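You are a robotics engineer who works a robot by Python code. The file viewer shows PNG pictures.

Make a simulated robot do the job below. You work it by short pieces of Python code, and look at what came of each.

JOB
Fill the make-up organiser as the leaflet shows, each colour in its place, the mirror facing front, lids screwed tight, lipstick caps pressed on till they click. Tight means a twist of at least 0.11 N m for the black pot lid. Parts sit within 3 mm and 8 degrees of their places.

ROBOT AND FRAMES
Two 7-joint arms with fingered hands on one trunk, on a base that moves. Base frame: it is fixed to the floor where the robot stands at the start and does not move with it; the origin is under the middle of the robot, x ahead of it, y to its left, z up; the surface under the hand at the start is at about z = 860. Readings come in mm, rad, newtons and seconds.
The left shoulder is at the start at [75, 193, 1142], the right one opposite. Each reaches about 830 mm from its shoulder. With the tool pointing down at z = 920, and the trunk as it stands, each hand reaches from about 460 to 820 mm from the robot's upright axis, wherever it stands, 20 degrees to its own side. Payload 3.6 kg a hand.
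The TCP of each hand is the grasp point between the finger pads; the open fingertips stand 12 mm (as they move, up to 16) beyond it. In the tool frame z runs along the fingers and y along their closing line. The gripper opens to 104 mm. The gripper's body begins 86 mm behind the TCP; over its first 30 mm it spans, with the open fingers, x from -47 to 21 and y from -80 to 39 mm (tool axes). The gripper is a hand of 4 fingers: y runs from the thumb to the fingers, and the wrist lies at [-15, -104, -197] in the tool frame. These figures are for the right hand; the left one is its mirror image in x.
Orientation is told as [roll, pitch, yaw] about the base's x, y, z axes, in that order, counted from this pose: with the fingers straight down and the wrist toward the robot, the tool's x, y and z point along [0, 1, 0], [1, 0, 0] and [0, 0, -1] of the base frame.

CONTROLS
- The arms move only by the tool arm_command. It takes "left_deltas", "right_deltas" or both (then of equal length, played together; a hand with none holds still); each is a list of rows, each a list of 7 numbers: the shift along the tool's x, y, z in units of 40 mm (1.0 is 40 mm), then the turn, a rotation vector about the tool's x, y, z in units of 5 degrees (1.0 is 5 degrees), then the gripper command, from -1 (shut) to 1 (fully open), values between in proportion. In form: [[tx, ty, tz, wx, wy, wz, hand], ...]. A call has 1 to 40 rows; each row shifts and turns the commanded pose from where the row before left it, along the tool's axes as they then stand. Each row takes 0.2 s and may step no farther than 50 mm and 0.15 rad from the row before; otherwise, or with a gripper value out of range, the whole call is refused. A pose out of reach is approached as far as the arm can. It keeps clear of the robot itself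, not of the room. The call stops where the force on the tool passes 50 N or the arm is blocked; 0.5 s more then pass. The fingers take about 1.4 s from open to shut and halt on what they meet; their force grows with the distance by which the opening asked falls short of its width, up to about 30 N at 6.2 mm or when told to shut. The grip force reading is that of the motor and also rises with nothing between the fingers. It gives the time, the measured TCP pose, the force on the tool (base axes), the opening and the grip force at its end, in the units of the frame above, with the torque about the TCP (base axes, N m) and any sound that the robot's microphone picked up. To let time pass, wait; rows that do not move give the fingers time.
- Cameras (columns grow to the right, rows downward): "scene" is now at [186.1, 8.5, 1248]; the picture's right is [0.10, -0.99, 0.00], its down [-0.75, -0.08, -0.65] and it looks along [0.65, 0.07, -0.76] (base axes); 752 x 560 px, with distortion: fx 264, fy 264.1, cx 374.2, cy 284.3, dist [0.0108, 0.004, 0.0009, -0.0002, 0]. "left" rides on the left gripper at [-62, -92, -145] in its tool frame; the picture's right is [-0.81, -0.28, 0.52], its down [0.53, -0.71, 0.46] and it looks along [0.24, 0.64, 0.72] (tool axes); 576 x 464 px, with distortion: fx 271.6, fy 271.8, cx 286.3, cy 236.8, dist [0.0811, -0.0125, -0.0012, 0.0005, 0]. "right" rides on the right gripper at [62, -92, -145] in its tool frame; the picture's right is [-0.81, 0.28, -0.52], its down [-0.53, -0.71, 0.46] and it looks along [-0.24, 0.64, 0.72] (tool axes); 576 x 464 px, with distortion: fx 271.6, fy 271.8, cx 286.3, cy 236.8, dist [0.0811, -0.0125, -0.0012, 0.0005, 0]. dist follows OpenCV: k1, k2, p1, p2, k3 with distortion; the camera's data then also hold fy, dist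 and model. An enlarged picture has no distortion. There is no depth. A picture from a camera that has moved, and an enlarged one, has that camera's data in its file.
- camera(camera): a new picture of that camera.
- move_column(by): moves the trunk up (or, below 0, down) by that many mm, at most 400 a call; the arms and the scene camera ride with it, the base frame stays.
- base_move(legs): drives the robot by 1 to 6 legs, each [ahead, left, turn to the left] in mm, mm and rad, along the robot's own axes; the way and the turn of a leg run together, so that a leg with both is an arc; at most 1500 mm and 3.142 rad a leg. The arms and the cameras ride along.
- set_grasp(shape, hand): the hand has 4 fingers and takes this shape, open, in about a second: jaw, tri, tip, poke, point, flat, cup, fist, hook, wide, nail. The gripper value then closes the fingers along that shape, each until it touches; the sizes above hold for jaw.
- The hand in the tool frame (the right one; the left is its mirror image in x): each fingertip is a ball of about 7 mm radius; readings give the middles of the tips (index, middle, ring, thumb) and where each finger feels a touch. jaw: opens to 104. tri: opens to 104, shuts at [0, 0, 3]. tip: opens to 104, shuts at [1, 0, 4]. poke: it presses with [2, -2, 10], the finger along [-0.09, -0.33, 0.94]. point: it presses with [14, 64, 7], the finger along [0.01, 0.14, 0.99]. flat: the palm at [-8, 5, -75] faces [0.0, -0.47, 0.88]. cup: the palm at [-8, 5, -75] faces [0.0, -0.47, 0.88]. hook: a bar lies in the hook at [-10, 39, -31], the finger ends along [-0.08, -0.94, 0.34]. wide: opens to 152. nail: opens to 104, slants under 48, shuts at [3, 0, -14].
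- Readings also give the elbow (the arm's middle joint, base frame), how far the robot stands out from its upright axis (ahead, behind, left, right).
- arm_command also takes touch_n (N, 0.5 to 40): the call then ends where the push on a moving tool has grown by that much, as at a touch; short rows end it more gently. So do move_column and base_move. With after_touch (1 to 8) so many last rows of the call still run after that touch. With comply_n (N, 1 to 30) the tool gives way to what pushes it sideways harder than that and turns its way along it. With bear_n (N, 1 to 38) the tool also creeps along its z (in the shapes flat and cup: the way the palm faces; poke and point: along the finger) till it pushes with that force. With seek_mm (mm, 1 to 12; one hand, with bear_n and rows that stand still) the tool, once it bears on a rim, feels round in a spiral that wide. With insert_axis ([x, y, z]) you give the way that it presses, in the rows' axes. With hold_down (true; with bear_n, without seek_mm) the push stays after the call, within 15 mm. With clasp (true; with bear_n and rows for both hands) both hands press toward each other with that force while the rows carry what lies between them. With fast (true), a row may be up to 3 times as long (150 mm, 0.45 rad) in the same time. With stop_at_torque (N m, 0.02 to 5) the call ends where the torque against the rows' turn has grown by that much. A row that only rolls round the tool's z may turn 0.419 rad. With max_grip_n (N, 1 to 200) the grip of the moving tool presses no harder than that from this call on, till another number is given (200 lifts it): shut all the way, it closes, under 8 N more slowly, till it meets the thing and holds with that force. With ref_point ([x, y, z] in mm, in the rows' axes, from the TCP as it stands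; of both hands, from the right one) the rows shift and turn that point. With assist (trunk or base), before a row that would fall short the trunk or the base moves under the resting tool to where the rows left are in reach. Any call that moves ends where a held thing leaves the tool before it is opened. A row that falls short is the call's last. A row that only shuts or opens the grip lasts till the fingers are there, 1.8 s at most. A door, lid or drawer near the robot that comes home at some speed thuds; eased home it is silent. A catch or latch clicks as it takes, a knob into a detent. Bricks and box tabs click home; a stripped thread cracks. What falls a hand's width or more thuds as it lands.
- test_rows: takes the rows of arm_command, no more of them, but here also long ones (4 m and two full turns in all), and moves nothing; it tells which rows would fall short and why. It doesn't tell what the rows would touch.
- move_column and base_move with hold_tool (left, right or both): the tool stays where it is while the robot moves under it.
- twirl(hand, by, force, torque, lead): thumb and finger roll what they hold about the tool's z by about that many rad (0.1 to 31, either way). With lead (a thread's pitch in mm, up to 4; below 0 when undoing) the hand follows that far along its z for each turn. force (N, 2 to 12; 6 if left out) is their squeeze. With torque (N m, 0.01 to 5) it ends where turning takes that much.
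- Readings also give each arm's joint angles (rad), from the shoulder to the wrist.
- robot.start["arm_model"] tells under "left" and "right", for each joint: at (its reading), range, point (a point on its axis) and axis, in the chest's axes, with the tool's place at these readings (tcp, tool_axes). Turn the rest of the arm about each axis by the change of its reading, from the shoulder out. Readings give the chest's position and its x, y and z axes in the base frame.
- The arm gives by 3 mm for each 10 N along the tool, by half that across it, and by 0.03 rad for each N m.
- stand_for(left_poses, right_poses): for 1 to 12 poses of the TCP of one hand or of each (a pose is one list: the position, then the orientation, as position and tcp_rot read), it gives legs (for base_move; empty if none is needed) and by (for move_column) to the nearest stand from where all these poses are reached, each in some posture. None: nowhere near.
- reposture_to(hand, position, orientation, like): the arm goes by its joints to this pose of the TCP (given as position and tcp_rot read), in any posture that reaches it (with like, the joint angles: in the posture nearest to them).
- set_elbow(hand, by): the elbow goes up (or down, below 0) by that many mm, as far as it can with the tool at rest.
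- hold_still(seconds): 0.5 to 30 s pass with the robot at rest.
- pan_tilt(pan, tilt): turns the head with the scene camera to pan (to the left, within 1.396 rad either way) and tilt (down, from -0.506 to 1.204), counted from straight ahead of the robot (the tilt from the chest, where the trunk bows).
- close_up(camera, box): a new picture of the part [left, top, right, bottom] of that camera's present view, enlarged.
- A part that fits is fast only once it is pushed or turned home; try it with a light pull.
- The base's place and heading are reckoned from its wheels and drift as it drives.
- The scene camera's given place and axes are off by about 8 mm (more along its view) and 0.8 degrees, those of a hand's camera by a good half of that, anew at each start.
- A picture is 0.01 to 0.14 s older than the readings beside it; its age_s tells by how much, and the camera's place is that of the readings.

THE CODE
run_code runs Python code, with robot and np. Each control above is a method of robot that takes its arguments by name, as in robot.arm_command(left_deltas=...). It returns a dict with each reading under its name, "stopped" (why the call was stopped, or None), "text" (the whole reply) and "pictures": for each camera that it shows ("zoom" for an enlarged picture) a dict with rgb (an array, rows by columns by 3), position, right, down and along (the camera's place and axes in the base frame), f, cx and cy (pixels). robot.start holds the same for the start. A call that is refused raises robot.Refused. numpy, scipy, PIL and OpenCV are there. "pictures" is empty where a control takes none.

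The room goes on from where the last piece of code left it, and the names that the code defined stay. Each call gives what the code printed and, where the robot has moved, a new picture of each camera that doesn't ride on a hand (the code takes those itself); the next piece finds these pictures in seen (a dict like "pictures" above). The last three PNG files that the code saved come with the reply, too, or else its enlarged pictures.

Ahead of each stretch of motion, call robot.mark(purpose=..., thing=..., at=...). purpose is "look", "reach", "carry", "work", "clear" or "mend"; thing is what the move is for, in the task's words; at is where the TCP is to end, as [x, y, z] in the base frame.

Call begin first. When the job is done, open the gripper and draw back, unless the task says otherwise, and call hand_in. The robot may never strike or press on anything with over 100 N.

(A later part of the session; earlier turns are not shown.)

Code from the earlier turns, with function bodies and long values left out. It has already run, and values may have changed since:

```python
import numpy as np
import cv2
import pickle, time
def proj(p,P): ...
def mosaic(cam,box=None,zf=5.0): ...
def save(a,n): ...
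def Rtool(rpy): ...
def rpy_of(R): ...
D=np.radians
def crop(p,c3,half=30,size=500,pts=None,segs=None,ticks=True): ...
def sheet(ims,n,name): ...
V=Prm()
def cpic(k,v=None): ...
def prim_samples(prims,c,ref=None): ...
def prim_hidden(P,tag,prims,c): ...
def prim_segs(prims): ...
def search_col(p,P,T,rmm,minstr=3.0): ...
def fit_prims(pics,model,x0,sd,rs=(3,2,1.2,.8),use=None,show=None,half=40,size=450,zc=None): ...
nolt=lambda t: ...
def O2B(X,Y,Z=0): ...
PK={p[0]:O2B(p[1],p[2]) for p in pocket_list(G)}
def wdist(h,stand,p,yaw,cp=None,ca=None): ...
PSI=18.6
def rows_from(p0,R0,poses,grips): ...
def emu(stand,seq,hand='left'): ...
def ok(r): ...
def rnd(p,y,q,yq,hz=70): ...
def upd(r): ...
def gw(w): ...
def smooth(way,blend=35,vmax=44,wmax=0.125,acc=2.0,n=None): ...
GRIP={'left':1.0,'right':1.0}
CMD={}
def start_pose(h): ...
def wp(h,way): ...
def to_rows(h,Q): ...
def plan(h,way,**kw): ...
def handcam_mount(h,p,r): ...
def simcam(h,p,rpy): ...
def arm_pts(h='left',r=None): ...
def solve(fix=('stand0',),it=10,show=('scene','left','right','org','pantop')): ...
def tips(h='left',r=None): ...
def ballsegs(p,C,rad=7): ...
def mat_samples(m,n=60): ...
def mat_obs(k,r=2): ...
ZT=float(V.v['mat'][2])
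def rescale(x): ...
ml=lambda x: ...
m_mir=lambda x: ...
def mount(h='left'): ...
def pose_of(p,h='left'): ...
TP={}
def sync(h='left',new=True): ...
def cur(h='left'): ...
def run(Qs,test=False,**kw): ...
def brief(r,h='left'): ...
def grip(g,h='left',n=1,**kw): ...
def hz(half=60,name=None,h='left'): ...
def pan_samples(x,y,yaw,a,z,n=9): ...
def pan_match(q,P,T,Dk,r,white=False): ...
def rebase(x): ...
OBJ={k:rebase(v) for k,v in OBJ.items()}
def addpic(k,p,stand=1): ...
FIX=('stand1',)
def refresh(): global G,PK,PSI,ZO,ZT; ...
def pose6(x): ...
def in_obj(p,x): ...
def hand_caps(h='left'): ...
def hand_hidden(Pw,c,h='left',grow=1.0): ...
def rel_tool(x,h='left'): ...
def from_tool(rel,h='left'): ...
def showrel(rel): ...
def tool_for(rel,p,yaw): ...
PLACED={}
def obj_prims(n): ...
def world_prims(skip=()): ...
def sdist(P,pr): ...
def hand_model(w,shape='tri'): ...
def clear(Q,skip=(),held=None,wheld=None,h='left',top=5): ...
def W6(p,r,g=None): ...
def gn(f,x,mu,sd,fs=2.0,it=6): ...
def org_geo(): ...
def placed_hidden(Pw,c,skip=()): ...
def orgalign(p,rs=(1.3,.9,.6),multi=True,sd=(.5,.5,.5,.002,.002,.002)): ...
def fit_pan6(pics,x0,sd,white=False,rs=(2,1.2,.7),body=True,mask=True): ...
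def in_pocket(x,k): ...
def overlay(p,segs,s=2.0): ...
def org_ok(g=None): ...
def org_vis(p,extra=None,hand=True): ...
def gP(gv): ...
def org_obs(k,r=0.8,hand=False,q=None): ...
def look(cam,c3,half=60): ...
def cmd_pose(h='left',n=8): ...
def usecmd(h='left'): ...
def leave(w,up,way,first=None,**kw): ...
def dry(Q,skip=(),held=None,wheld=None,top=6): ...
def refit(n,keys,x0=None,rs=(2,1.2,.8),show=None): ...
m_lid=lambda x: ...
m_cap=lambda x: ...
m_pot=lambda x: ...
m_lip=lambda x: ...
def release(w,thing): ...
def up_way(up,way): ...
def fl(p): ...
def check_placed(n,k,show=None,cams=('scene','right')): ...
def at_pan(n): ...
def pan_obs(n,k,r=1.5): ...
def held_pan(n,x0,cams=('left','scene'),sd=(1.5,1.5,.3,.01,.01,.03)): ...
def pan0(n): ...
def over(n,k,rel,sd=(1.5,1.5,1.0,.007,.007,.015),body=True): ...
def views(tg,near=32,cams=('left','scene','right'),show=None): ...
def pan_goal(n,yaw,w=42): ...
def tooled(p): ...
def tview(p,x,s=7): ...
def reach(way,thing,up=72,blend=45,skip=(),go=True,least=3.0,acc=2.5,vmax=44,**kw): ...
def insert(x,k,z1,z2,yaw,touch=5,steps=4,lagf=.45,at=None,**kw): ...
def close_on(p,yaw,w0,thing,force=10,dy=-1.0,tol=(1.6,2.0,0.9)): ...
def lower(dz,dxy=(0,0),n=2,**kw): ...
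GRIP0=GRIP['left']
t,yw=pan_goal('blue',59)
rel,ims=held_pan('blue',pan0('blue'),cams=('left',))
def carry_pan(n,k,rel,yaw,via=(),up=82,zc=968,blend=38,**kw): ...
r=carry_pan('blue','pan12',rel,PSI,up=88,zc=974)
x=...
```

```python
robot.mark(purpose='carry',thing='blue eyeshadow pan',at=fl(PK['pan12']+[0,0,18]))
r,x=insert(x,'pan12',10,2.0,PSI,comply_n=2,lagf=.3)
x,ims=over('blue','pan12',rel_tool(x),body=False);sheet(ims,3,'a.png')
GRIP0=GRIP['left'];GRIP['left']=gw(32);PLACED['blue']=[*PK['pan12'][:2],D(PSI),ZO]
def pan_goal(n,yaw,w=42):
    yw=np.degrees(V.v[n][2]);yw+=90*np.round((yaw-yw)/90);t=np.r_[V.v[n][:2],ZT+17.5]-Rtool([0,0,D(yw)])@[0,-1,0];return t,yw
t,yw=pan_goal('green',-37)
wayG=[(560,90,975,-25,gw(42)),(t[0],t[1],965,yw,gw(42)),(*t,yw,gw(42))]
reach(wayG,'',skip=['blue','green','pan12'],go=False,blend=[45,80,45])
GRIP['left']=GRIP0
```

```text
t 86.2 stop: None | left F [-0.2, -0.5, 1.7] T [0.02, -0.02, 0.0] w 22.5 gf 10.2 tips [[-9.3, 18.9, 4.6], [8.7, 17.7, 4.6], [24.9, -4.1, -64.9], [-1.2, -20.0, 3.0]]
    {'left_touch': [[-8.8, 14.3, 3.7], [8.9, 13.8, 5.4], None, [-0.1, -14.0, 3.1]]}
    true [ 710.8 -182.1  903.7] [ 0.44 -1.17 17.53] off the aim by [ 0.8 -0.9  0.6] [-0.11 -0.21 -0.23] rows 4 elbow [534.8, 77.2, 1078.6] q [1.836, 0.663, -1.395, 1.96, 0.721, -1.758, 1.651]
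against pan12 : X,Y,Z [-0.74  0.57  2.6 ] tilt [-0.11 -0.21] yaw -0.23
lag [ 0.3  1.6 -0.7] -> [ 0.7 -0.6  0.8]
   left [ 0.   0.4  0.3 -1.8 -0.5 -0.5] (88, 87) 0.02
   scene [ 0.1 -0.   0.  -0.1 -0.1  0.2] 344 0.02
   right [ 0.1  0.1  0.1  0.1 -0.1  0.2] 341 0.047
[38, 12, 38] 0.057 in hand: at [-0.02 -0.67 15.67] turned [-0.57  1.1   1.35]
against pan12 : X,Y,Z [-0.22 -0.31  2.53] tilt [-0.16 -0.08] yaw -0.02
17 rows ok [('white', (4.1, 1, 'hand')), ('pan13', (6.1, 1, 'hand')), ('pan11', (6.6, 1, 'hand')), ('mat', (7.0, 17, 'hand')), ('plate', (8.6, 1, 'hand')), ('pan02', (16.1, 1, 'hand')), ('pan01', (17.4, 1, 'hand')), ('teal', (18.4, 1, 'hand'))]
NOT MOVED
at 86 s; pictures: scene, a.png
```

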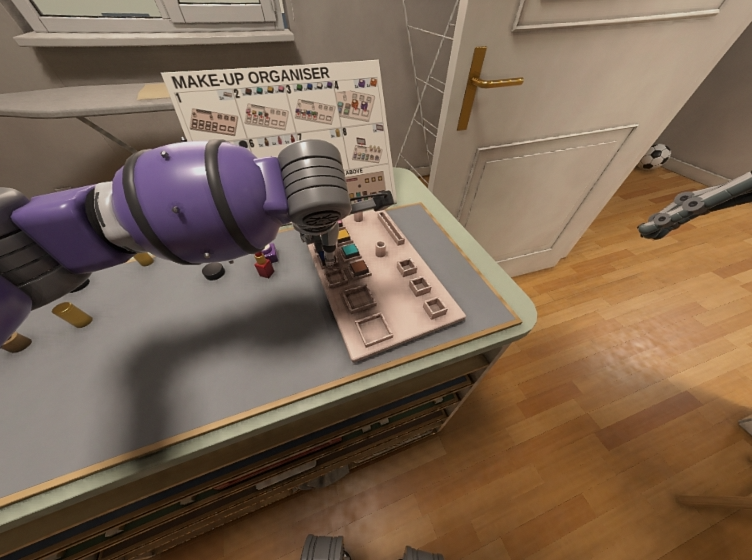

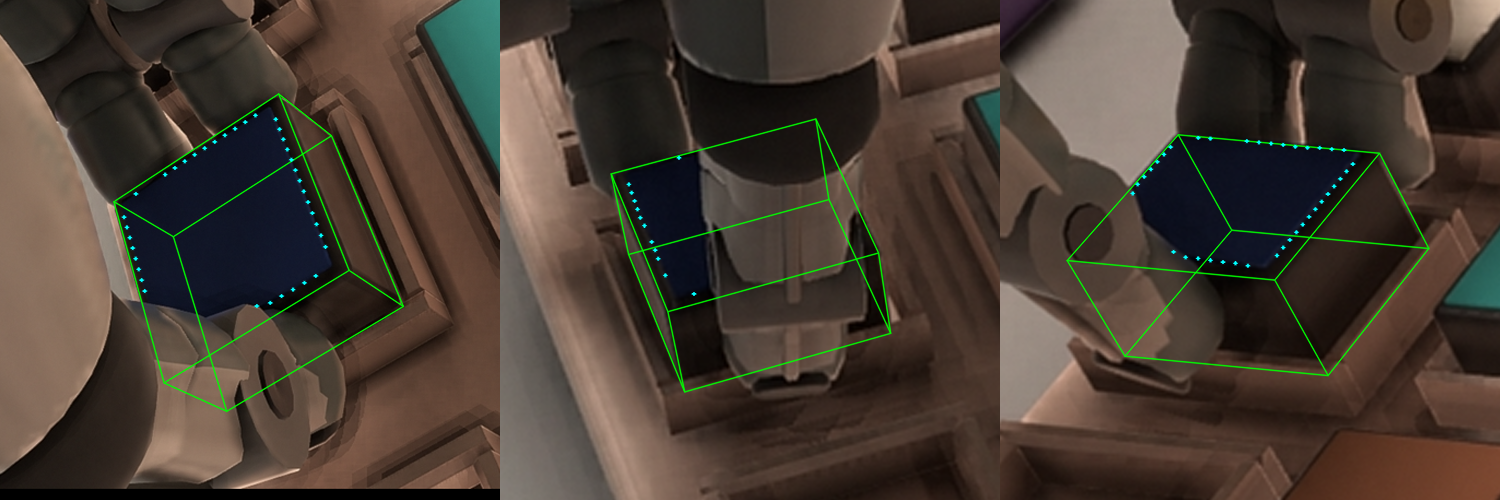

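```python
release(32,'blue eyeshadow pan')
r=reach(wayG,'green eyeshadow pan',skip=['blue','green','pan12'],blend=[45,80,45])
if r:
    ims=check_placed('blue','pan12');x,im2=at_pan('green');sheet(ims+im2,3,'a.png')
    L9=addpic('L9',mosaic('left',[190,0,576,464],3.0));save(L9['rgb'],'b.png')
```

```text
t 87.3 stop: None | left F [-0.1, -0.6, -0.6] T [0.01, -0.01, -0.01] w 32.8 gf 0.0 tips [[-9.2, 23.2, 4.2], [8.9, 22.6, 4.0], [25.0, -6.0, -60.8], [-0.5, -23.8, 2.8]]
    {'left_mean force': [0.05, -0.28, 0.83], 'right_mean force': [0.0, -0.16, 0.1]}
    true [ 710.2 -182.4  902.3] [ 0.57 -1.06 17.53] off the aim by [-0.5 -0.3 -1.4] [ 0.13  0.1  -0.  ] rows 1 elbow [534.8, 77.2, 1078.6] q [1.834, 0.663, -1.395, 1.958, 0.721, -1.756, 1.651]
17 rows ok [('white', (4.0, 1, 'hand')), ('pan13', (5.8, 1, 'hand')), ('pan11', (6.5, 1, 'hand')), ('mat', (7.0, 17, 'hand')), ('plate', (8.4, 1, 'hand')), ('pan02', (15.9, 1, 'hand')), ('pan01', (17.4, 1, 'hand')), ('teal', (18.3, 1, 'hand'))]
t 91.2 stop: None | left F [-0.3, -1.0, 0.3] T [0.0, 0.04, -0.03] w 42.0 gf 0.0 tips [[-9.1, 27.9, 4.0], [8.9, 27.9, 4.0], [25.4, -7.4, -54.4], [-0.2, -28.7, 2.5]]
    true [453.2 250.7 888. ] [ -0.05  -0.13 -36.89] off the aim by [2.4 2.  0.9] [-0.05 -0.13  0.2 ] rows 17 elbow [110.7, 234.2, 1135.2] q [2.096, 2.323, -1.752, 1.918, 2.079, -1.026, -1.079]
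   scene [ 0.1  0.   0.1  0.  -0.2  0.1] 419 0.019
   right [ 0.1  0.1 -0.1 -0.  -0.  -0. ] 420 0.049
blue [52, 52] 0.018 against pan12 : X,Y,Z [ 0.38 -0.11  0.08] tilt [ 0.06 -0.16] yaw 0.3
green seen at [451.162 249.789 869.879] -37.10354494517305 [70] 0.067 map [449.936 249.325]
in hand: at [-1.91 -1.09 18.08] turned [ 0.05  0.12 -0.21]
at 91 s; pictures: scene, a.png, b.png
```

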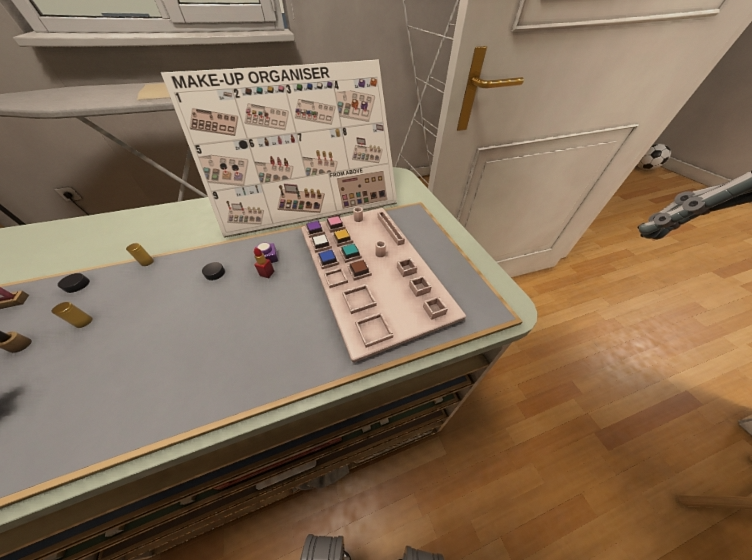

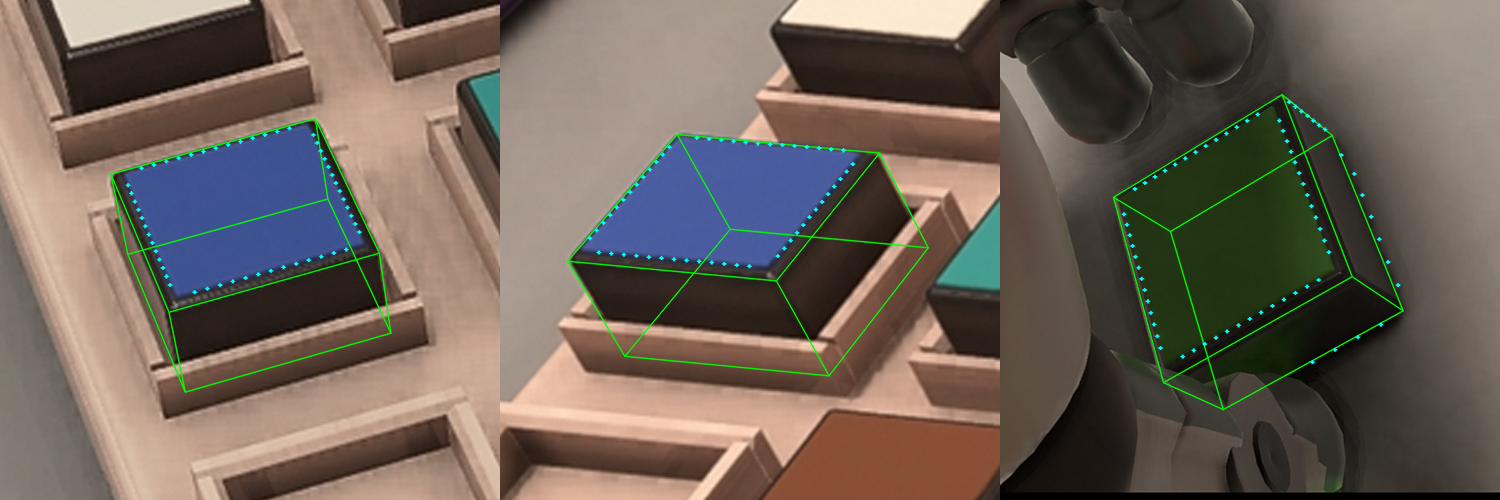

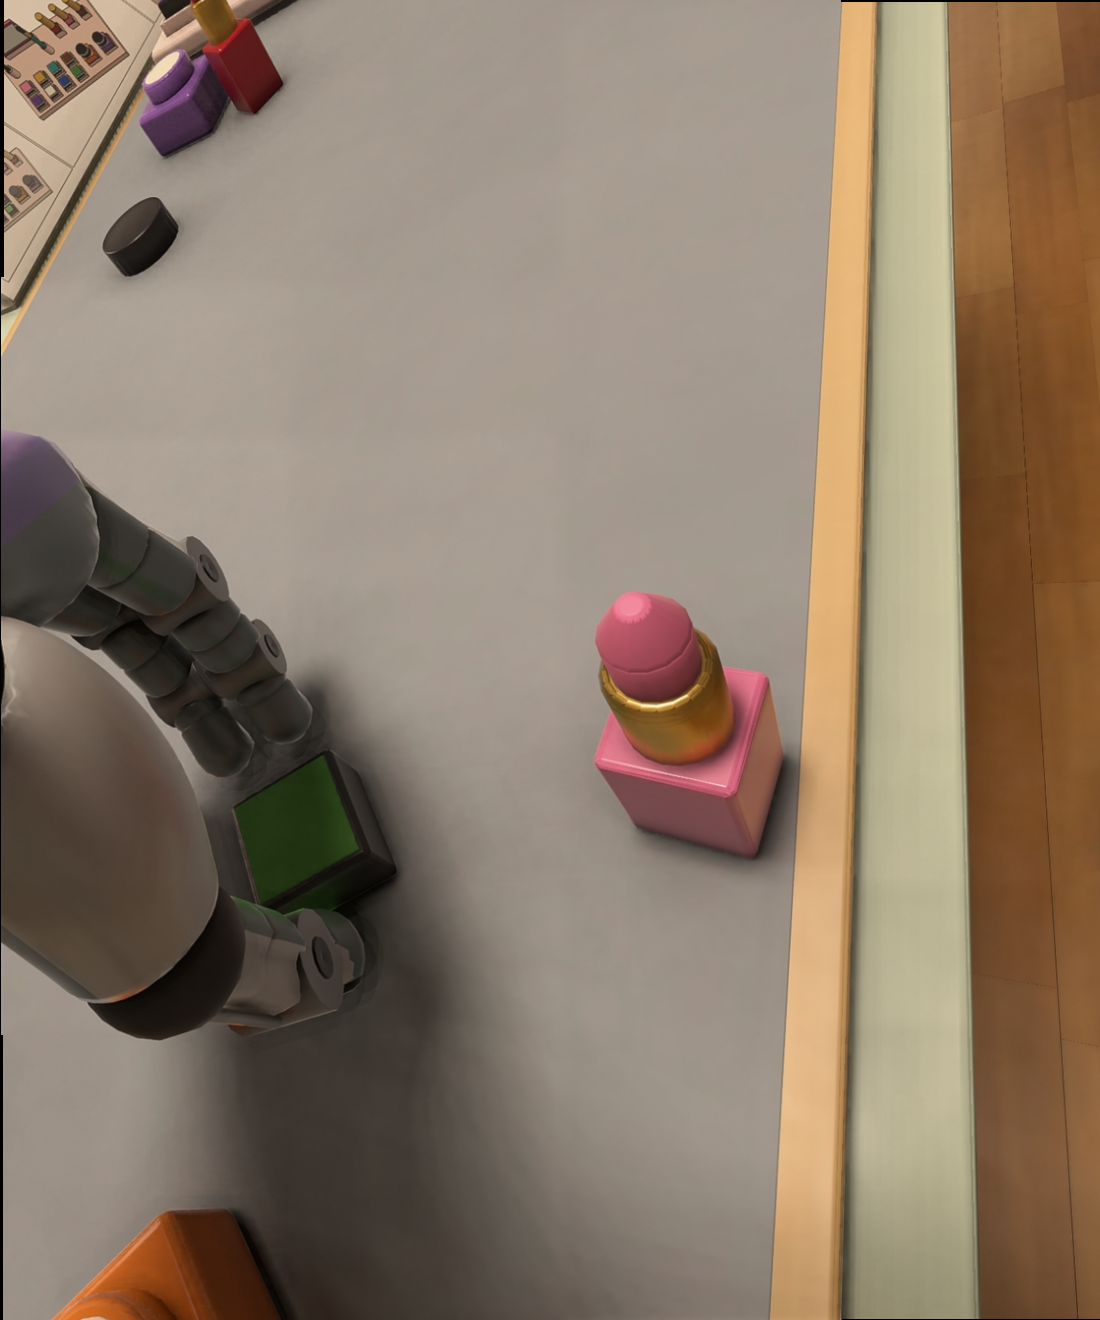

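```python
print(pan_obs('green','L9',2),mat_obs('L9',2));solve(fix=FIX,it=3,show=('left','org','mat','jL9'));refresh()
r=close_on([*x[:2],ZT+16.5],np.degrees(x[5]),35,'green eyeshadow pan')
rel,ims=held_pan('green',pan0('green'),cams=('left',))
def carry_pan(n,k,rel,yaw,via=(),up=82,zc=968,blend=38,**kw):
    p,r6=tool_for(rel,PK[k]+[0,0,12],yaw)
    return reach(list(via)+[W6([p[0],p[1],zc],r6),W6(p,r6)],n+' eyeshadow pan',up=up,blend=blend,skip=[n,k],held=(19.5,16),wheld=28,**kw)
r=carry_pan('green','pan13',rel,PSI,via=[(570,70,968,-22)],up=70,zc=966,blend=[38,80,38])
if r:
    x,im2=over('green','pan13',rel);sheet(im2,3,'a.png')
```

```text
36 81
left [ 1.65   0.875  4.505  0.    -0.002 -0.004] +- [0.534 0.513 0.666 0.001 0.001 0.001]
org [ 687.107 -264.805  885.358    3.471] +- [0.33  0.257 0.916 0.001]
mat [612.996  16.894 869.415  -1.298 487.242 184.65 ] +- [0.267 0.239 0.915 0.001 0.276 0.108]
jL9 [ 0.651  0.054  0.139 -0.001  0.002 -0.   ] +- [0.269 0.275 0.233 0.001 0.001 0.001]
{}
t 92.6 stop: None | left F [-0.7, -0.2, 0.5] T [0.0, 0.01, -0.01] w 24.1 gf 10.6 tips [[-9.1, 18.8, 3.6], [9.4, 17.8, 4.3], [24.7, -7.1, -57.1], [0.7, -20.3, 2.8]]
    {'left_touch': [[-9.1, 12.6, 3.8], [9.3, 13.1, 3.9], None, [0.9, -14.9, 2.5]]}
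    true [451.4 247.5 885.5] [ -0.04  -0.07 -37.4 ] off the aim by [-0.5 -1.7 -0.4] [-0.04 -0.07 -0.29] rows 2 elbow [108.6, 232.6, 1134.5] q [2.096, 2.327, -1.759, 1.925, 2.077, -1.025, -1.086]
held [53] 0.048 in hand: at [ 0.27 -1.11 15.82] turned [-0.34  0.15 -0.79]
16 rows ok [('mat', (1.5, 1, 'hand')), ('blue', (9.6, 16, 'hand')), ('pan03', (10.2, 16, 'hand')), ('plate', (11.7, 16, 'hand')), ('brown', (12.5, 16, 'hand')), ('pan12', (13.1, 16, 'hand')), ('pot0', (17.8, 16, 'hand')), ('teal', (21.4, 16, 'hand'))]
t 96.2 stop: None | left F [0.6, 0.6, 0.7] T [0.01, 0.0, -0.01] w 22.4 gf 10.1 tips [[-9.1, 18.8, 3.6], [9.2, 18.6, 3.2], [24.4, -4.1, -66.6], [-0.5, -20.3, 3.2]]
    {'left_touch': [[-8.5, 13.2, 4.0], [9.3, 12.4, 2.8], None, [-1.2, -14.6, 3.6]]}
    true [ 667.8 -199.1  910.7] [ 0.73  0.11 19.75] off the aim by [ 3.7 -0.4 -2.4] [0.39 0.27 0.08] rows 16 elbow [547.5, 65.2, 1108.2] q [1.969, 0.623, -1.541, 2.065, 0.853, -1.815, 1.871]
   left [ 0.1  0.5 -0.6  0.1 -0.8 -0.1] (134, 127) 0.031
   scene [ 0.1 -0.1  0.1 -0.1  0.   0.1] 300 0.023
   right [ 0.1  0.1  0.1  0.1 -0.1  0.3] 359 0.045
[48, 14, 50] 0.147 in hand: at [ 0.74 -1.56 15.62] turned [1.14 0.31 0.13]
against pan13 : X,Y,Z [-2.82  1.01  9.78] tilt [1.87 0.42] yaw 1.0
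at 96 s; pictures: scene, a.png
```

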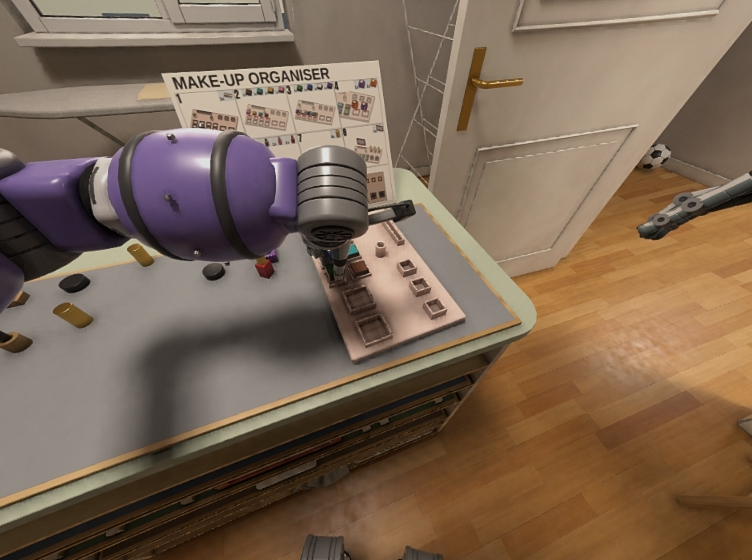

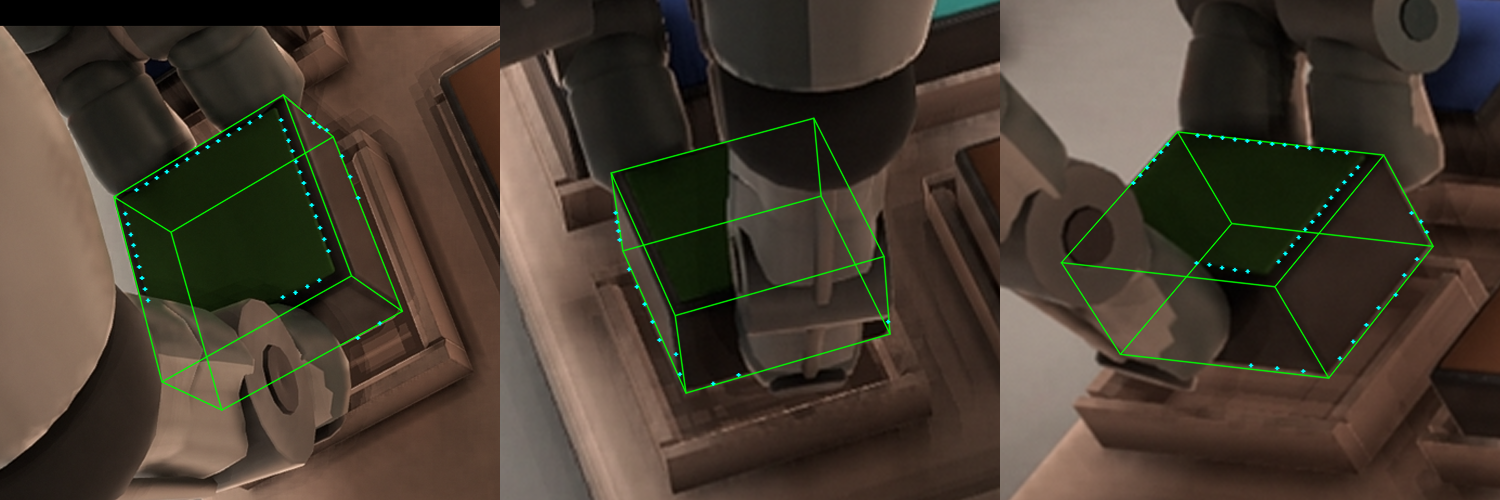

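```python
robot.mark(purpose='carry',thing='green eyeshadow pan',at=fl(PK['pan13']+[0,0,18]))
r,x=insert(x,'pan13',9.5,2.0,PSI,comply_n=2,lagf=.4)
x,ims=over('green','pan13',rel_tool(x),body=False)
GRIP0=GRIP['left'];GRIP['left']=gw(32);PLACED['green']=[*PK['pan13'][:2],D(PSI),ZO]
ims+=refit('potO',['S0','L8']);refit('potP',['S1','L0','R2','L4','L6']);refit('lipR',['S1','S2','L0','R0','R2','L6']);refit('lipP',['S0','L0','L9']);ims+=refit('lipB',['S0','S1'])[:1];refit('capC',['S0','L8'])
sheet(ims,3,'a.png')
def goal(n,yaw,z,dy=-1):
    o=OBJ[n];yw=yaw
    if len(o)>2: yw=np.degrees(o[2]);yw+=90*np.round((yaw-yw)/90)
    return np.r_[o[:2],ZT+z]-Rtool([0,0,D(yw)])@[0,dy,0],yw
t,yw=goal('potO',-19,21)
wayO=[(540,110,975,-20,gw(50)),(t[0]+3,t[1],968,yw,gw(50)),(*t,yw,gw(50))]
reach(wayO,'',skip=['potO','green','pan13'],go=False,blend=[45,80,45])
GRIP['left']=GRIP0
```

```text
t 97.3 stop: None | left F [0.0, -0.1, -0.1] T [0.0, 0.01, 0.04] w 23.1 gf 9.7 tips [[-9.1, 18.8, 3.6], [9.2, 18.6, 3.2], [24.4, -4.1, -66.6], [-0.5, -20.3, 3.2]]
    {'left_touch': [[-9.0, 12.9, 4.4], [9.1, 13.0, 2.9], None, [-0.6, -15.1, 3.1]]}
    true [ 663.8 -198.4  903.6] [-1.48 -0.36 18.75] off the aim by [-1.6  0.4  0.6] [-0.34 -0.05 -0.01] rows 4 elbow [543.3, 73.7, 1104.2] q [1.944, 0.654, -1.546, 2.105, 0.81, -1.778, 1.887]
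against pan13 : X,Y,Z [ 0.62 -0.41  2.64] tilt [-0.34 -0.05] yaw -0.02
lag [ 2.5 -0.8 -0.7] -> [-0.5  0.9  0.5]
   left [ 0.5 -0.2  0.3  0.8  0.1 -0.1] (127, 124) 0.017
   scene [ 0.1 -0.   0.1 -0.   0.1  0.1] 288 0.022
   right [ 0.1  0.1  0.1  0.1 -0.1  0.2] 353 0.045
[39, 0, 40] 0.091 in hand: at [ 0.08 -0.91 15.82] turned [1.78 0.48 0.42]
against pan13 : X,Y,Z [-0.03  0.26  2.46] tilt [0.3  0.13] yaw 0.27
potO [419.435 342.661  -0.327] [-18.761] 0.183
potP [743.781 -56.941   0.283] [16.215] 0.209
lipR [699.226 -63.768  -0.389] [-22.265] 0.193
lipP [382.825 207.312   0.12 ] [6.885] 0.159
lipB [348.093 379.207  -0.808] [-46.316] 0.155
capC [526.22  380.023] [] 0.075
Traceback (most recent call last):
  File "code76", line 7, in <module>
    sheet(ims,3,'a.png')
    ~~~~~^^^^^^^^^^^^^^^
  File "code10", line 22, in sheet
    save(np.vstack([np.hstack(ims[i:i+n]) for i in range(0,len(ims),n)]),name)
         ~~~~~~~~~^^^^^^^^^^^^^^^^^^^^^^^^^^^^^^^^^^^^^^^^^^^^^^^^^^^^^^
ValueError: all the input array dimensions except for the concatenation axis must match exactly, but along dimension 1, the array at index 0 has size 1500 and the array at index 1 has size 1350
at 97 s; pictures: scene, 1278_zoom.png, 1280_zoom.png, 1282_zoom.png
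```

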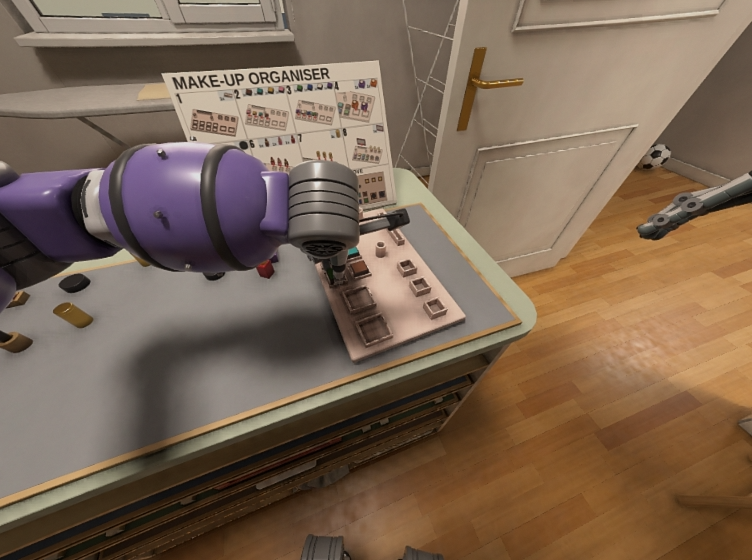

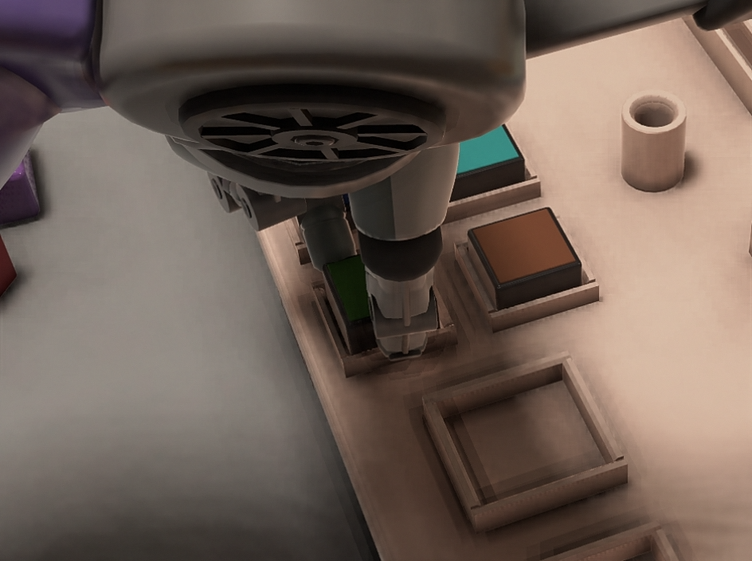

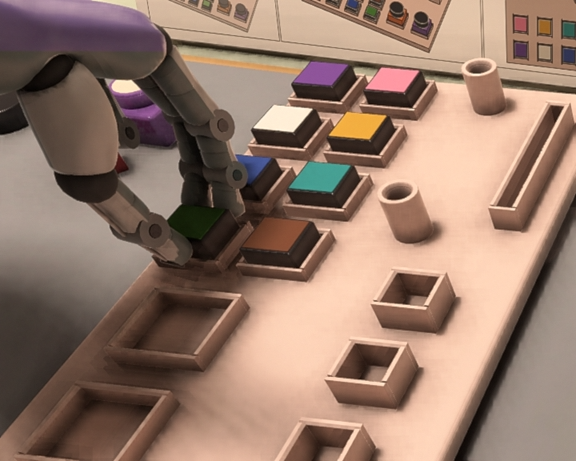

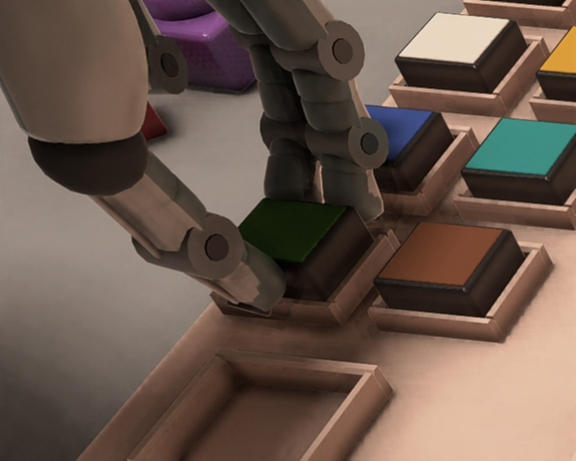

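```python
def sheet(ims,n,name):
    ims=[cv2.resize(i,ims[0].shape[1::-1]) for i in ims];n=min(n,len(ims))
    while len(ims)%n: ims.append(np.zeros_like(ims[0]))
    save(np.vstack([np.hstack(ims[i:i+n]) for i in range(0,len(ims),n)]),name)
def goal(n,yaw,z,dy=-1):
    o=OBJ[n];yw=yaw
    if len(o)>2: yw=np.degrees(o[2]);yw+=90*np.round((yaw-yw)/90)
    return np.r_[o[:2],ZT+z]-Rtool([0,0,D(yw)])@[0,dy,0],yw
src='''
def fit6(pics,prims,x0,sd,rs=(2,1.2,.7),use=None,half=40,zc=None,mask=True,minstr=2,hide=None):
    """six-way pose of a part made of upright prims, by its outline"""
    x=np.array(x0,float);use=use or (lambda t:t[1]!='topnear')
    for r in rs:
        ms=[];R,t=pose6(x)
        for p in pics:
            po=in_obj(p,x);P,T,tag=prim_samples(prims,po['position']);k=np.array([use(g) for g in tag])&~prim_hidden(P,tag,prims,po['position'])
            if mask: k&=~hand_hidden(P@R.T+t,p['position'],grow=.5)
            if hide is not None: k&=~hide(P@R.T+t,p['position'])
            tg,n,ok,sc=search_col(po,P[k],T[k],r,minstr=minstr);ms.append((P[k][ok],tg[ok],n[ok],sc[ok]))
        f=lambda x:np.concatenate([((proj(in_obj(p,x),m[0])-m[1])*m[2]).sum(1)/m[3]/0.3 for p,m in zip(pics,ms) if len(m[0])]+[np.zeros(0)])
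        x,e=gn(f,x,np.array(x0),sd,fs=max(1,2*r))
    zc=zc if zc is not None else (prims[0][-2]+prims[-1][-1])/2
    ims=[crop(in_obj(p,x),[0,0,zc],half,500,pts=m[1],segs=prim_segs(prims),ticks=False) for p,m in zip(pics,ms)]
    return x,[len(m[0]) for m in ms],round(float(np.median(abs(e))*.3),3),ims
POT=[('b',0,0,0,18.0,18.0,.4,21.8),('c',0,0,13.8,21.8,29.5)]
def obj0(n):
    s=start_pose('left');o=OBJ[n];yw=s[5]
    if len(o)>2: yw=o[2]+np.pi/2*np.round((s[5]-o[2])/(np.pi/2))
    return np.r_[o[:2],ZT,0,0,yw]
def see(n,prims,x0,sd,cams=('left',),half=40,**kw):
    zc=(prims[0][-2]+prims[-1][-1])/2
    pics=[z for z in (look(c,x0[:3]+[0,0,zc],half) for c in cams) if z is not None]
    x,nn,e,ims=fit6(pics,prims,x0,sd,half=half,**kw);print(n,'at',x[:3].round(1),np.degrees(x[3:]).round(1),nn,e,end=' ');showrel(rel_tool(x));return x,ims
'''
exec(src);open('lib16.py','w').write(src)
release(32,'green eyeshadow pan')
t,yw=goal('potO',-19,21)
wayO=[(540,110,975,-20,gw(50)),(t[0]+3,t[1],968,yw,gw(50)),(*t,yw,gw(50))]
r=reach(wayO,'orange pot',skip=['potO','green','pan13'],blend=[45,80,45])
if r:
    ims=check_placed('green','pan13');x,im2=see('potO',POT,obj0('potO'),[3,3,.3,.001,.001,.04],rs=(3,2,1.2,.7));sheet(ims+im2,3,'a.png')
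    L10=addpic('L10',mosaic('left',[190,0,576,464],3.0));save(L10['rgb'],'b.png')
```

```text
t 98.6 stop: None | left F [0.6, 0.4, 0.7] T [-0.01, 0.02, -0.02] w 31.2 gf 0.1 tips [[-8.7, 23.3, 3.8], [8.5, 21.9, 3.5], [25.8, -6.4, -59.1], [0.3, -24.2, 3.1]]
    {'left_mean force': [0.01, -0.01, -0.17], 'right_mean force': [-0.19, -0.11, 0.31]}
    true [ 663.8 -198.5  903.6] [-1.48 -0.4  18.75] off the aim by [ 0.  -0.1 -0. ] [-0.   -0.04 -0.  ] rows 1 elbow [543.3, 73.7, 1104.2] q [1.944, 0.653, -1.546, 2.105, 0.808, -1.778, 1.887]
19 rows [('left hand would fall short', 'row 8 (row 8: joint 4 at its end (1 is at the shoulder); short by 43.0 mm and 0.087 rad; another posture of the arm reaches the last pose; with assist the robot looks for a place from which the rows are in reach)')] [('blue', (2.9, 1, 'hand')), ('pan12', (5.7, 1, 'hand')), ('plate', (9.3, 1, 'hand')), ('mat', (10.5, 19, 'hand')), ('pot0', (12.0, 1, 'hand')), ('lipB', (14.1, 19, 'hand')), ('pan03', (15.1, 1, 'hand')), ('pan02', (15.6, 1, 'hand'))]
NOT MOVED
at 99 s; pictures: scene
```

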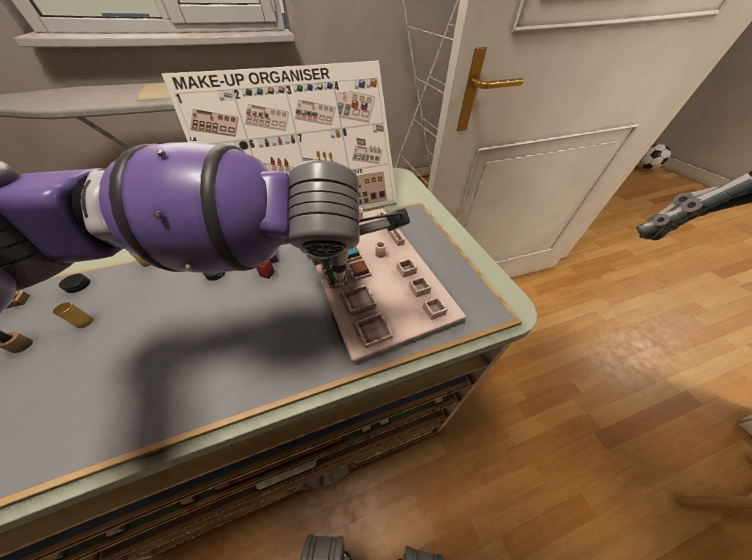

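```python
wayO=[(590,50,972,-15,gw(46)),(t[0]+3,t[1],968,yw,gw(50)),(*t,yw,gw(50))]
r=reach(wayO,'orange pot',skip=['potO','green','pan13'],blend=[45,90,45],up=68)
if r:
    ims=check_placed('green','pan13');x,im2=see('potO',POT,obj0('potO'),[3,3,.3,.001,.001,.04],rs=(3,2,1.2,.7));sheet(ims+im2,3,'a.png')
    L10=addpic('L10',mosaic('left',[190,0,576,464],3.0));save(L10['rgb'],'b.png')
```

```text
19 rows ok [('blue', (2.9, 1, 'hand')), ('pan12', (5.7, 1, 'hand')), ('plate', (9.3, 1, 'hand')), ('mat', (10.5, 19, 'hand')), ('pot0', (12.0, 1, 'hand')), ('lipB', (14.1, 19, 'hand')), ('pan03', (15.1, 1, 'hand')), ('pan02', (15.6, 1, 'hand'))]
t 102.8 stop: None | left F [-0.4, -0.3, 0.0] T [-0.02, 0.0, 0.03] w 48.9 gf 0.1 tips [[-9.0, 32.1, 3.8], [8.7, 31.8, 3.8], [24.6, -6.4, -55.4], [-0.3, -31.4, 3.8]]
    true [415.2 342.8 889.8] [  0.06  -0.09 -18.56] off the aim by [-5.2  0.5 -0.6] [ 0.06 -0.09  0.2 ] rows 19 elbow [90.7, 216.1, 1095.8] q [2.276, 2.41, -1.724, 1.688, 1.963, -1.152, -0.984]
   scene [ 0.1 -0.   0.1  0.  -0.1  0. ] 428 0.019
   right [ 0.1  0.   0.  -0.1 -0.1  0.1] 417 0.048
green [52, 52] 0.015 against pan13 : X,Y,Z [-0.31  0.14  0.08] tilt [ 0.32 -0.31] yaw -0.13
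potO at [417.7 341.6 869.4] [ -0.    0.  -20.1] [57] 0.142 in hand: at [-0.42  2.74 20.4 ] turned [-0.07  0.09 -1.56]
at 103 s; pictures: scene, a.png, b.png
```

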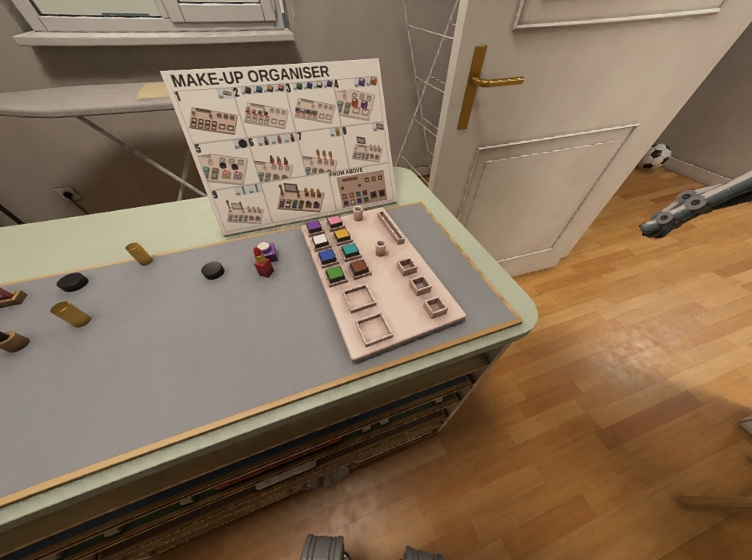

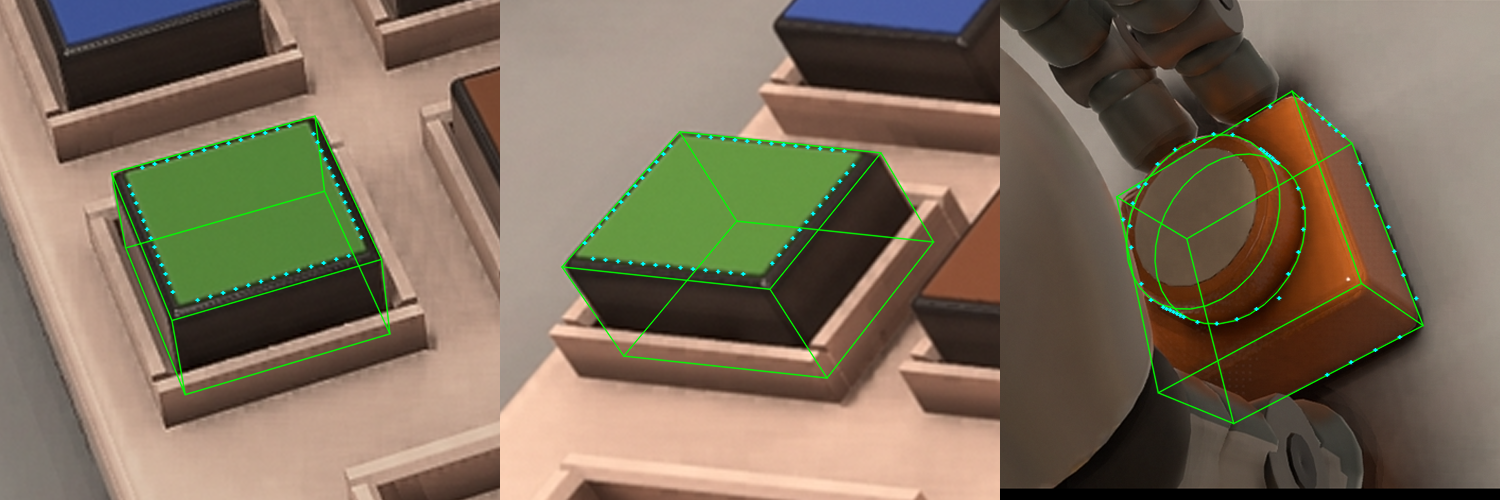

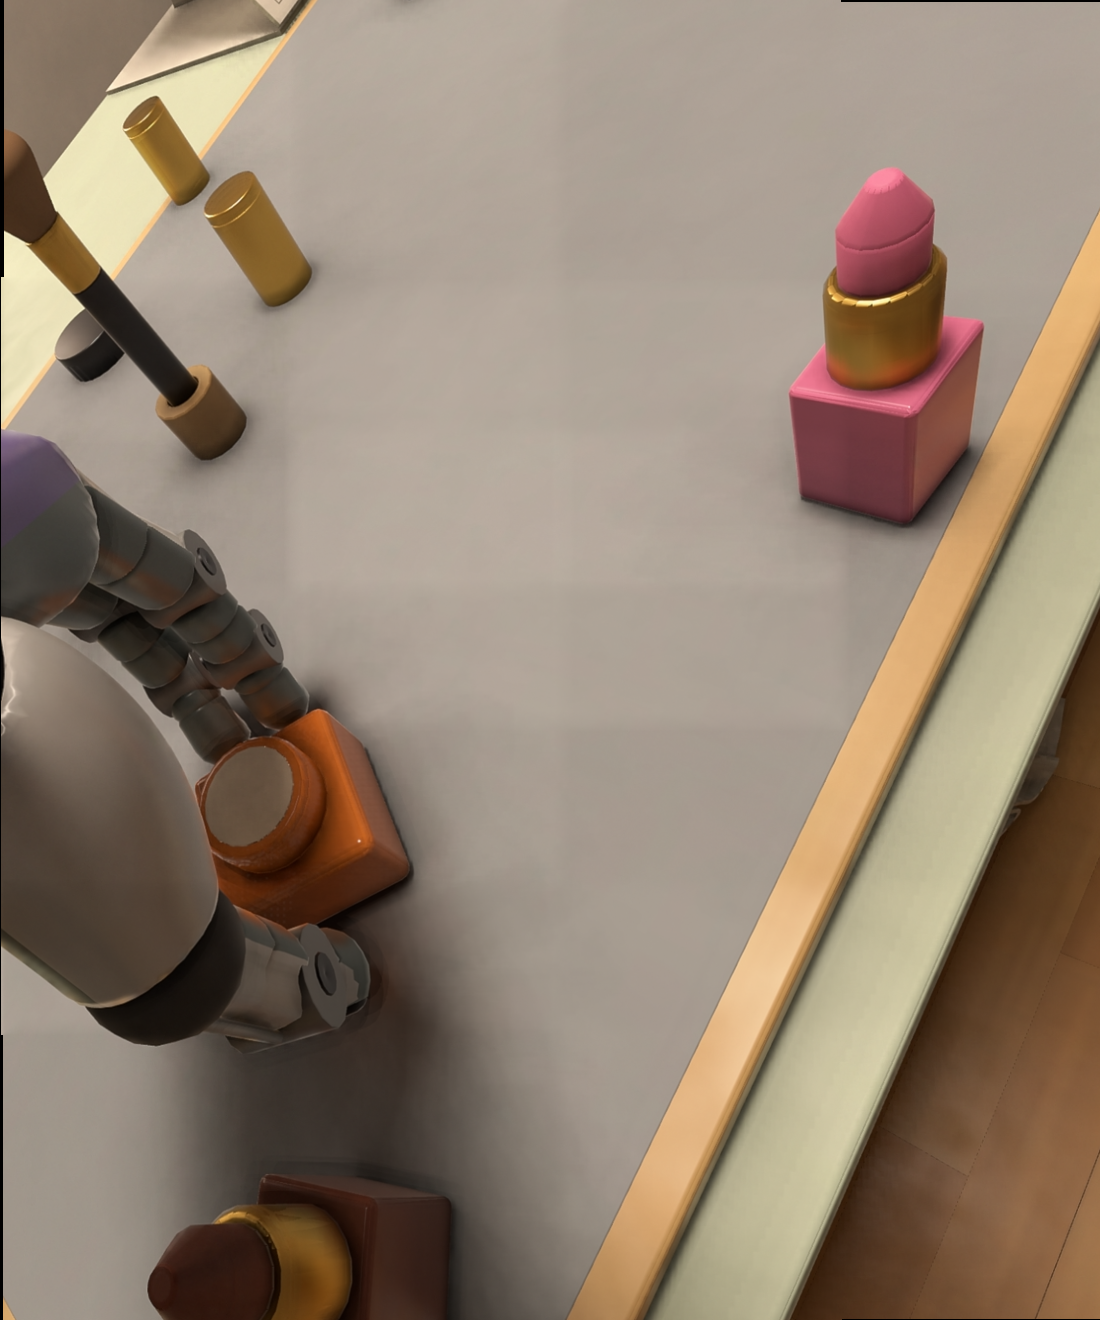

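```python
src='''
def _tips(rows,h='left'):
    r=robot.test_rows(**{h+'_deltas':[[*map(float,a),float(GRIP[h])] for a in rows]});return np.array(r[[k for k in r if 'fingertips' in k][0]])
def cmd_full(h='left',n=4):
    """commanded position and orientation, from test_rows' fingertip forecasts"""
    z=_tips([[0,0,0,0,0,0]],h).mean(0)
    cols=[(_tips([list(np.eye(3)[i]*30)+[0,0,0]],h).mean(0)-z)/1200 for i in range(3)]
    U_,_,Vt=np.linalg.svd(np.array(cols).T);Rc=U_@Vt;out=[]
    for i in range(n):
        d=np.array([(i+.5)/n,((3*i)%n+.5)/n,((i+2)%n+.5)/n]);dl=list(Rc.T@d/40)
        a=_tips([dl+[0,0,0]],h).mean(0)
        out.append((a+sum(_tips([dl+list(np.eye(3)[k]*18),[0,0,0]+list(np.eye(3)[k]*18)],h).mean(0) for k in range(3)))/4-d)
    return np.mean(out,0),Rc
def cmd_pose(h='left'): return cmd_full(h)[0][None]
def usecmd(h='left'):
    sync(h,new=False);t,rp=TP[h];c,Rc=cmd_full(h);TP[h]=(c,rpy_of(Rc));return (t-c).round(1),np.degrees(rp-rpy_of(Rc)).round(2)
'''
exec(src);open('lib17.py','w').write(src)
t0=time.time();print(usecmd(),time.time()-t0,np.degrees(TP['left'][1]),TP['left'][0],CMD['left'][:3]);sync(new=False)
print(mat_obs('L10',2))
r=close_on([*x[:2],ZT+20.5],np.degrees(x[5]),44,'orange pot',force=15)
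x,ims=see('potO',POT,np.r_[x[:5],x[5]],[2,2,.3,.005,.005,.04]);rel=rel_tool(x);sheet(ims,1,'a.png')
```

```text
(array([-4.6,  0.4, -2.4]), array([-0.12, -0.09,  0.14])) 6.054683208465576 [  0.177   0.002 -18.701] [419.75  342.469 892.25 ] [420.382 342.34  890.415]
66
t 104.1 stop: None | left F [-0.3, 0.4, 0.5] T [0.03, 0.0, -0.02] w 35.6 gf 15.3 tips [[-9.7, 24.3, 3.5], [7.9, 24.8, 3.5], [25.2, -6.6, -57.5], [0.1, -23.7, 2.3]]
    {'left_touch': [[-9.0, 18.9, 4.2], [9.0, 18.8, 3.5], None, [0.0, -18.7, 2.2]]}
    true [421.1 341.2 891.5] [  0.16  -0.16 -20.16] off the aim by [ 2.5 -0.   1.5] [ 0.16 -0.16 -0.03] rows 2 elbow [94.4, 221.1, 1095.2] q [2.278, 2.395, -1.724, 1.682, 1.969, -1.161, -0.998]
potO at [420.  341.5 869.5] [  0.3   0.2 -22.4] [42] 0.158 in hand: at [-0.18 -1.18 21.96] turned [ 0.17  0.34 -2.22]
at 104 s; pictures: scene, a.png
```

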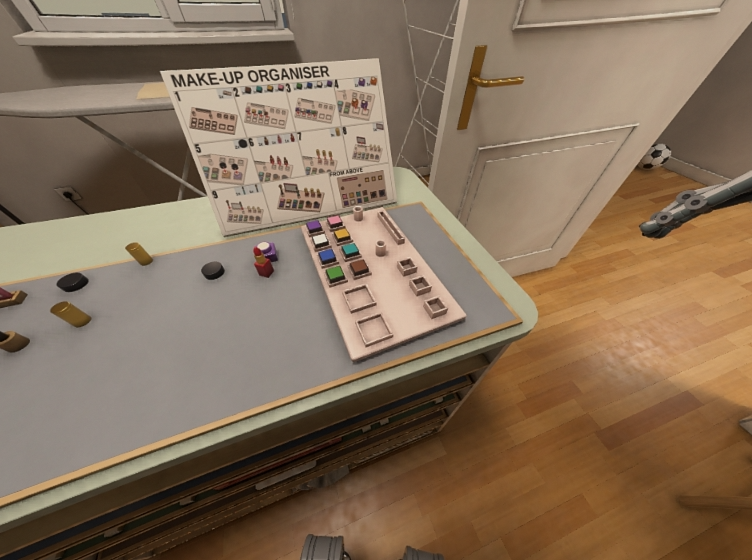

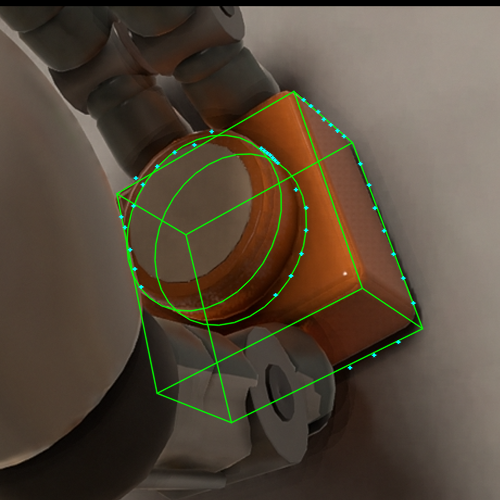

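```python
mp2=lambda x:[('b',x[0],x[1],x[2],x[3],x[3],ZT+x[4],ZT+x[5]),('c',x[0],x[1],x[6],ZT+x[5]+.3,ZT+x[7])]
x,e,ims=fit_prims([cpic(k) for k in('L6','L4','R3','S2','L9','R1')],mp2,[*OBJ['potP'],18.4,1.0,21.6,14.2,29.3],[2,2,.05,1,1,1,1,1],rs=(1,.7,.5),half=32,size=600);print(x,e);sheet(ims,3,'a.png')
```

```text
[743.794 -57.126   0.268  18.031  -0.832  21.687  13.869  29.984] 0.19483403516711312
at 104 s; pictures: a.png
```

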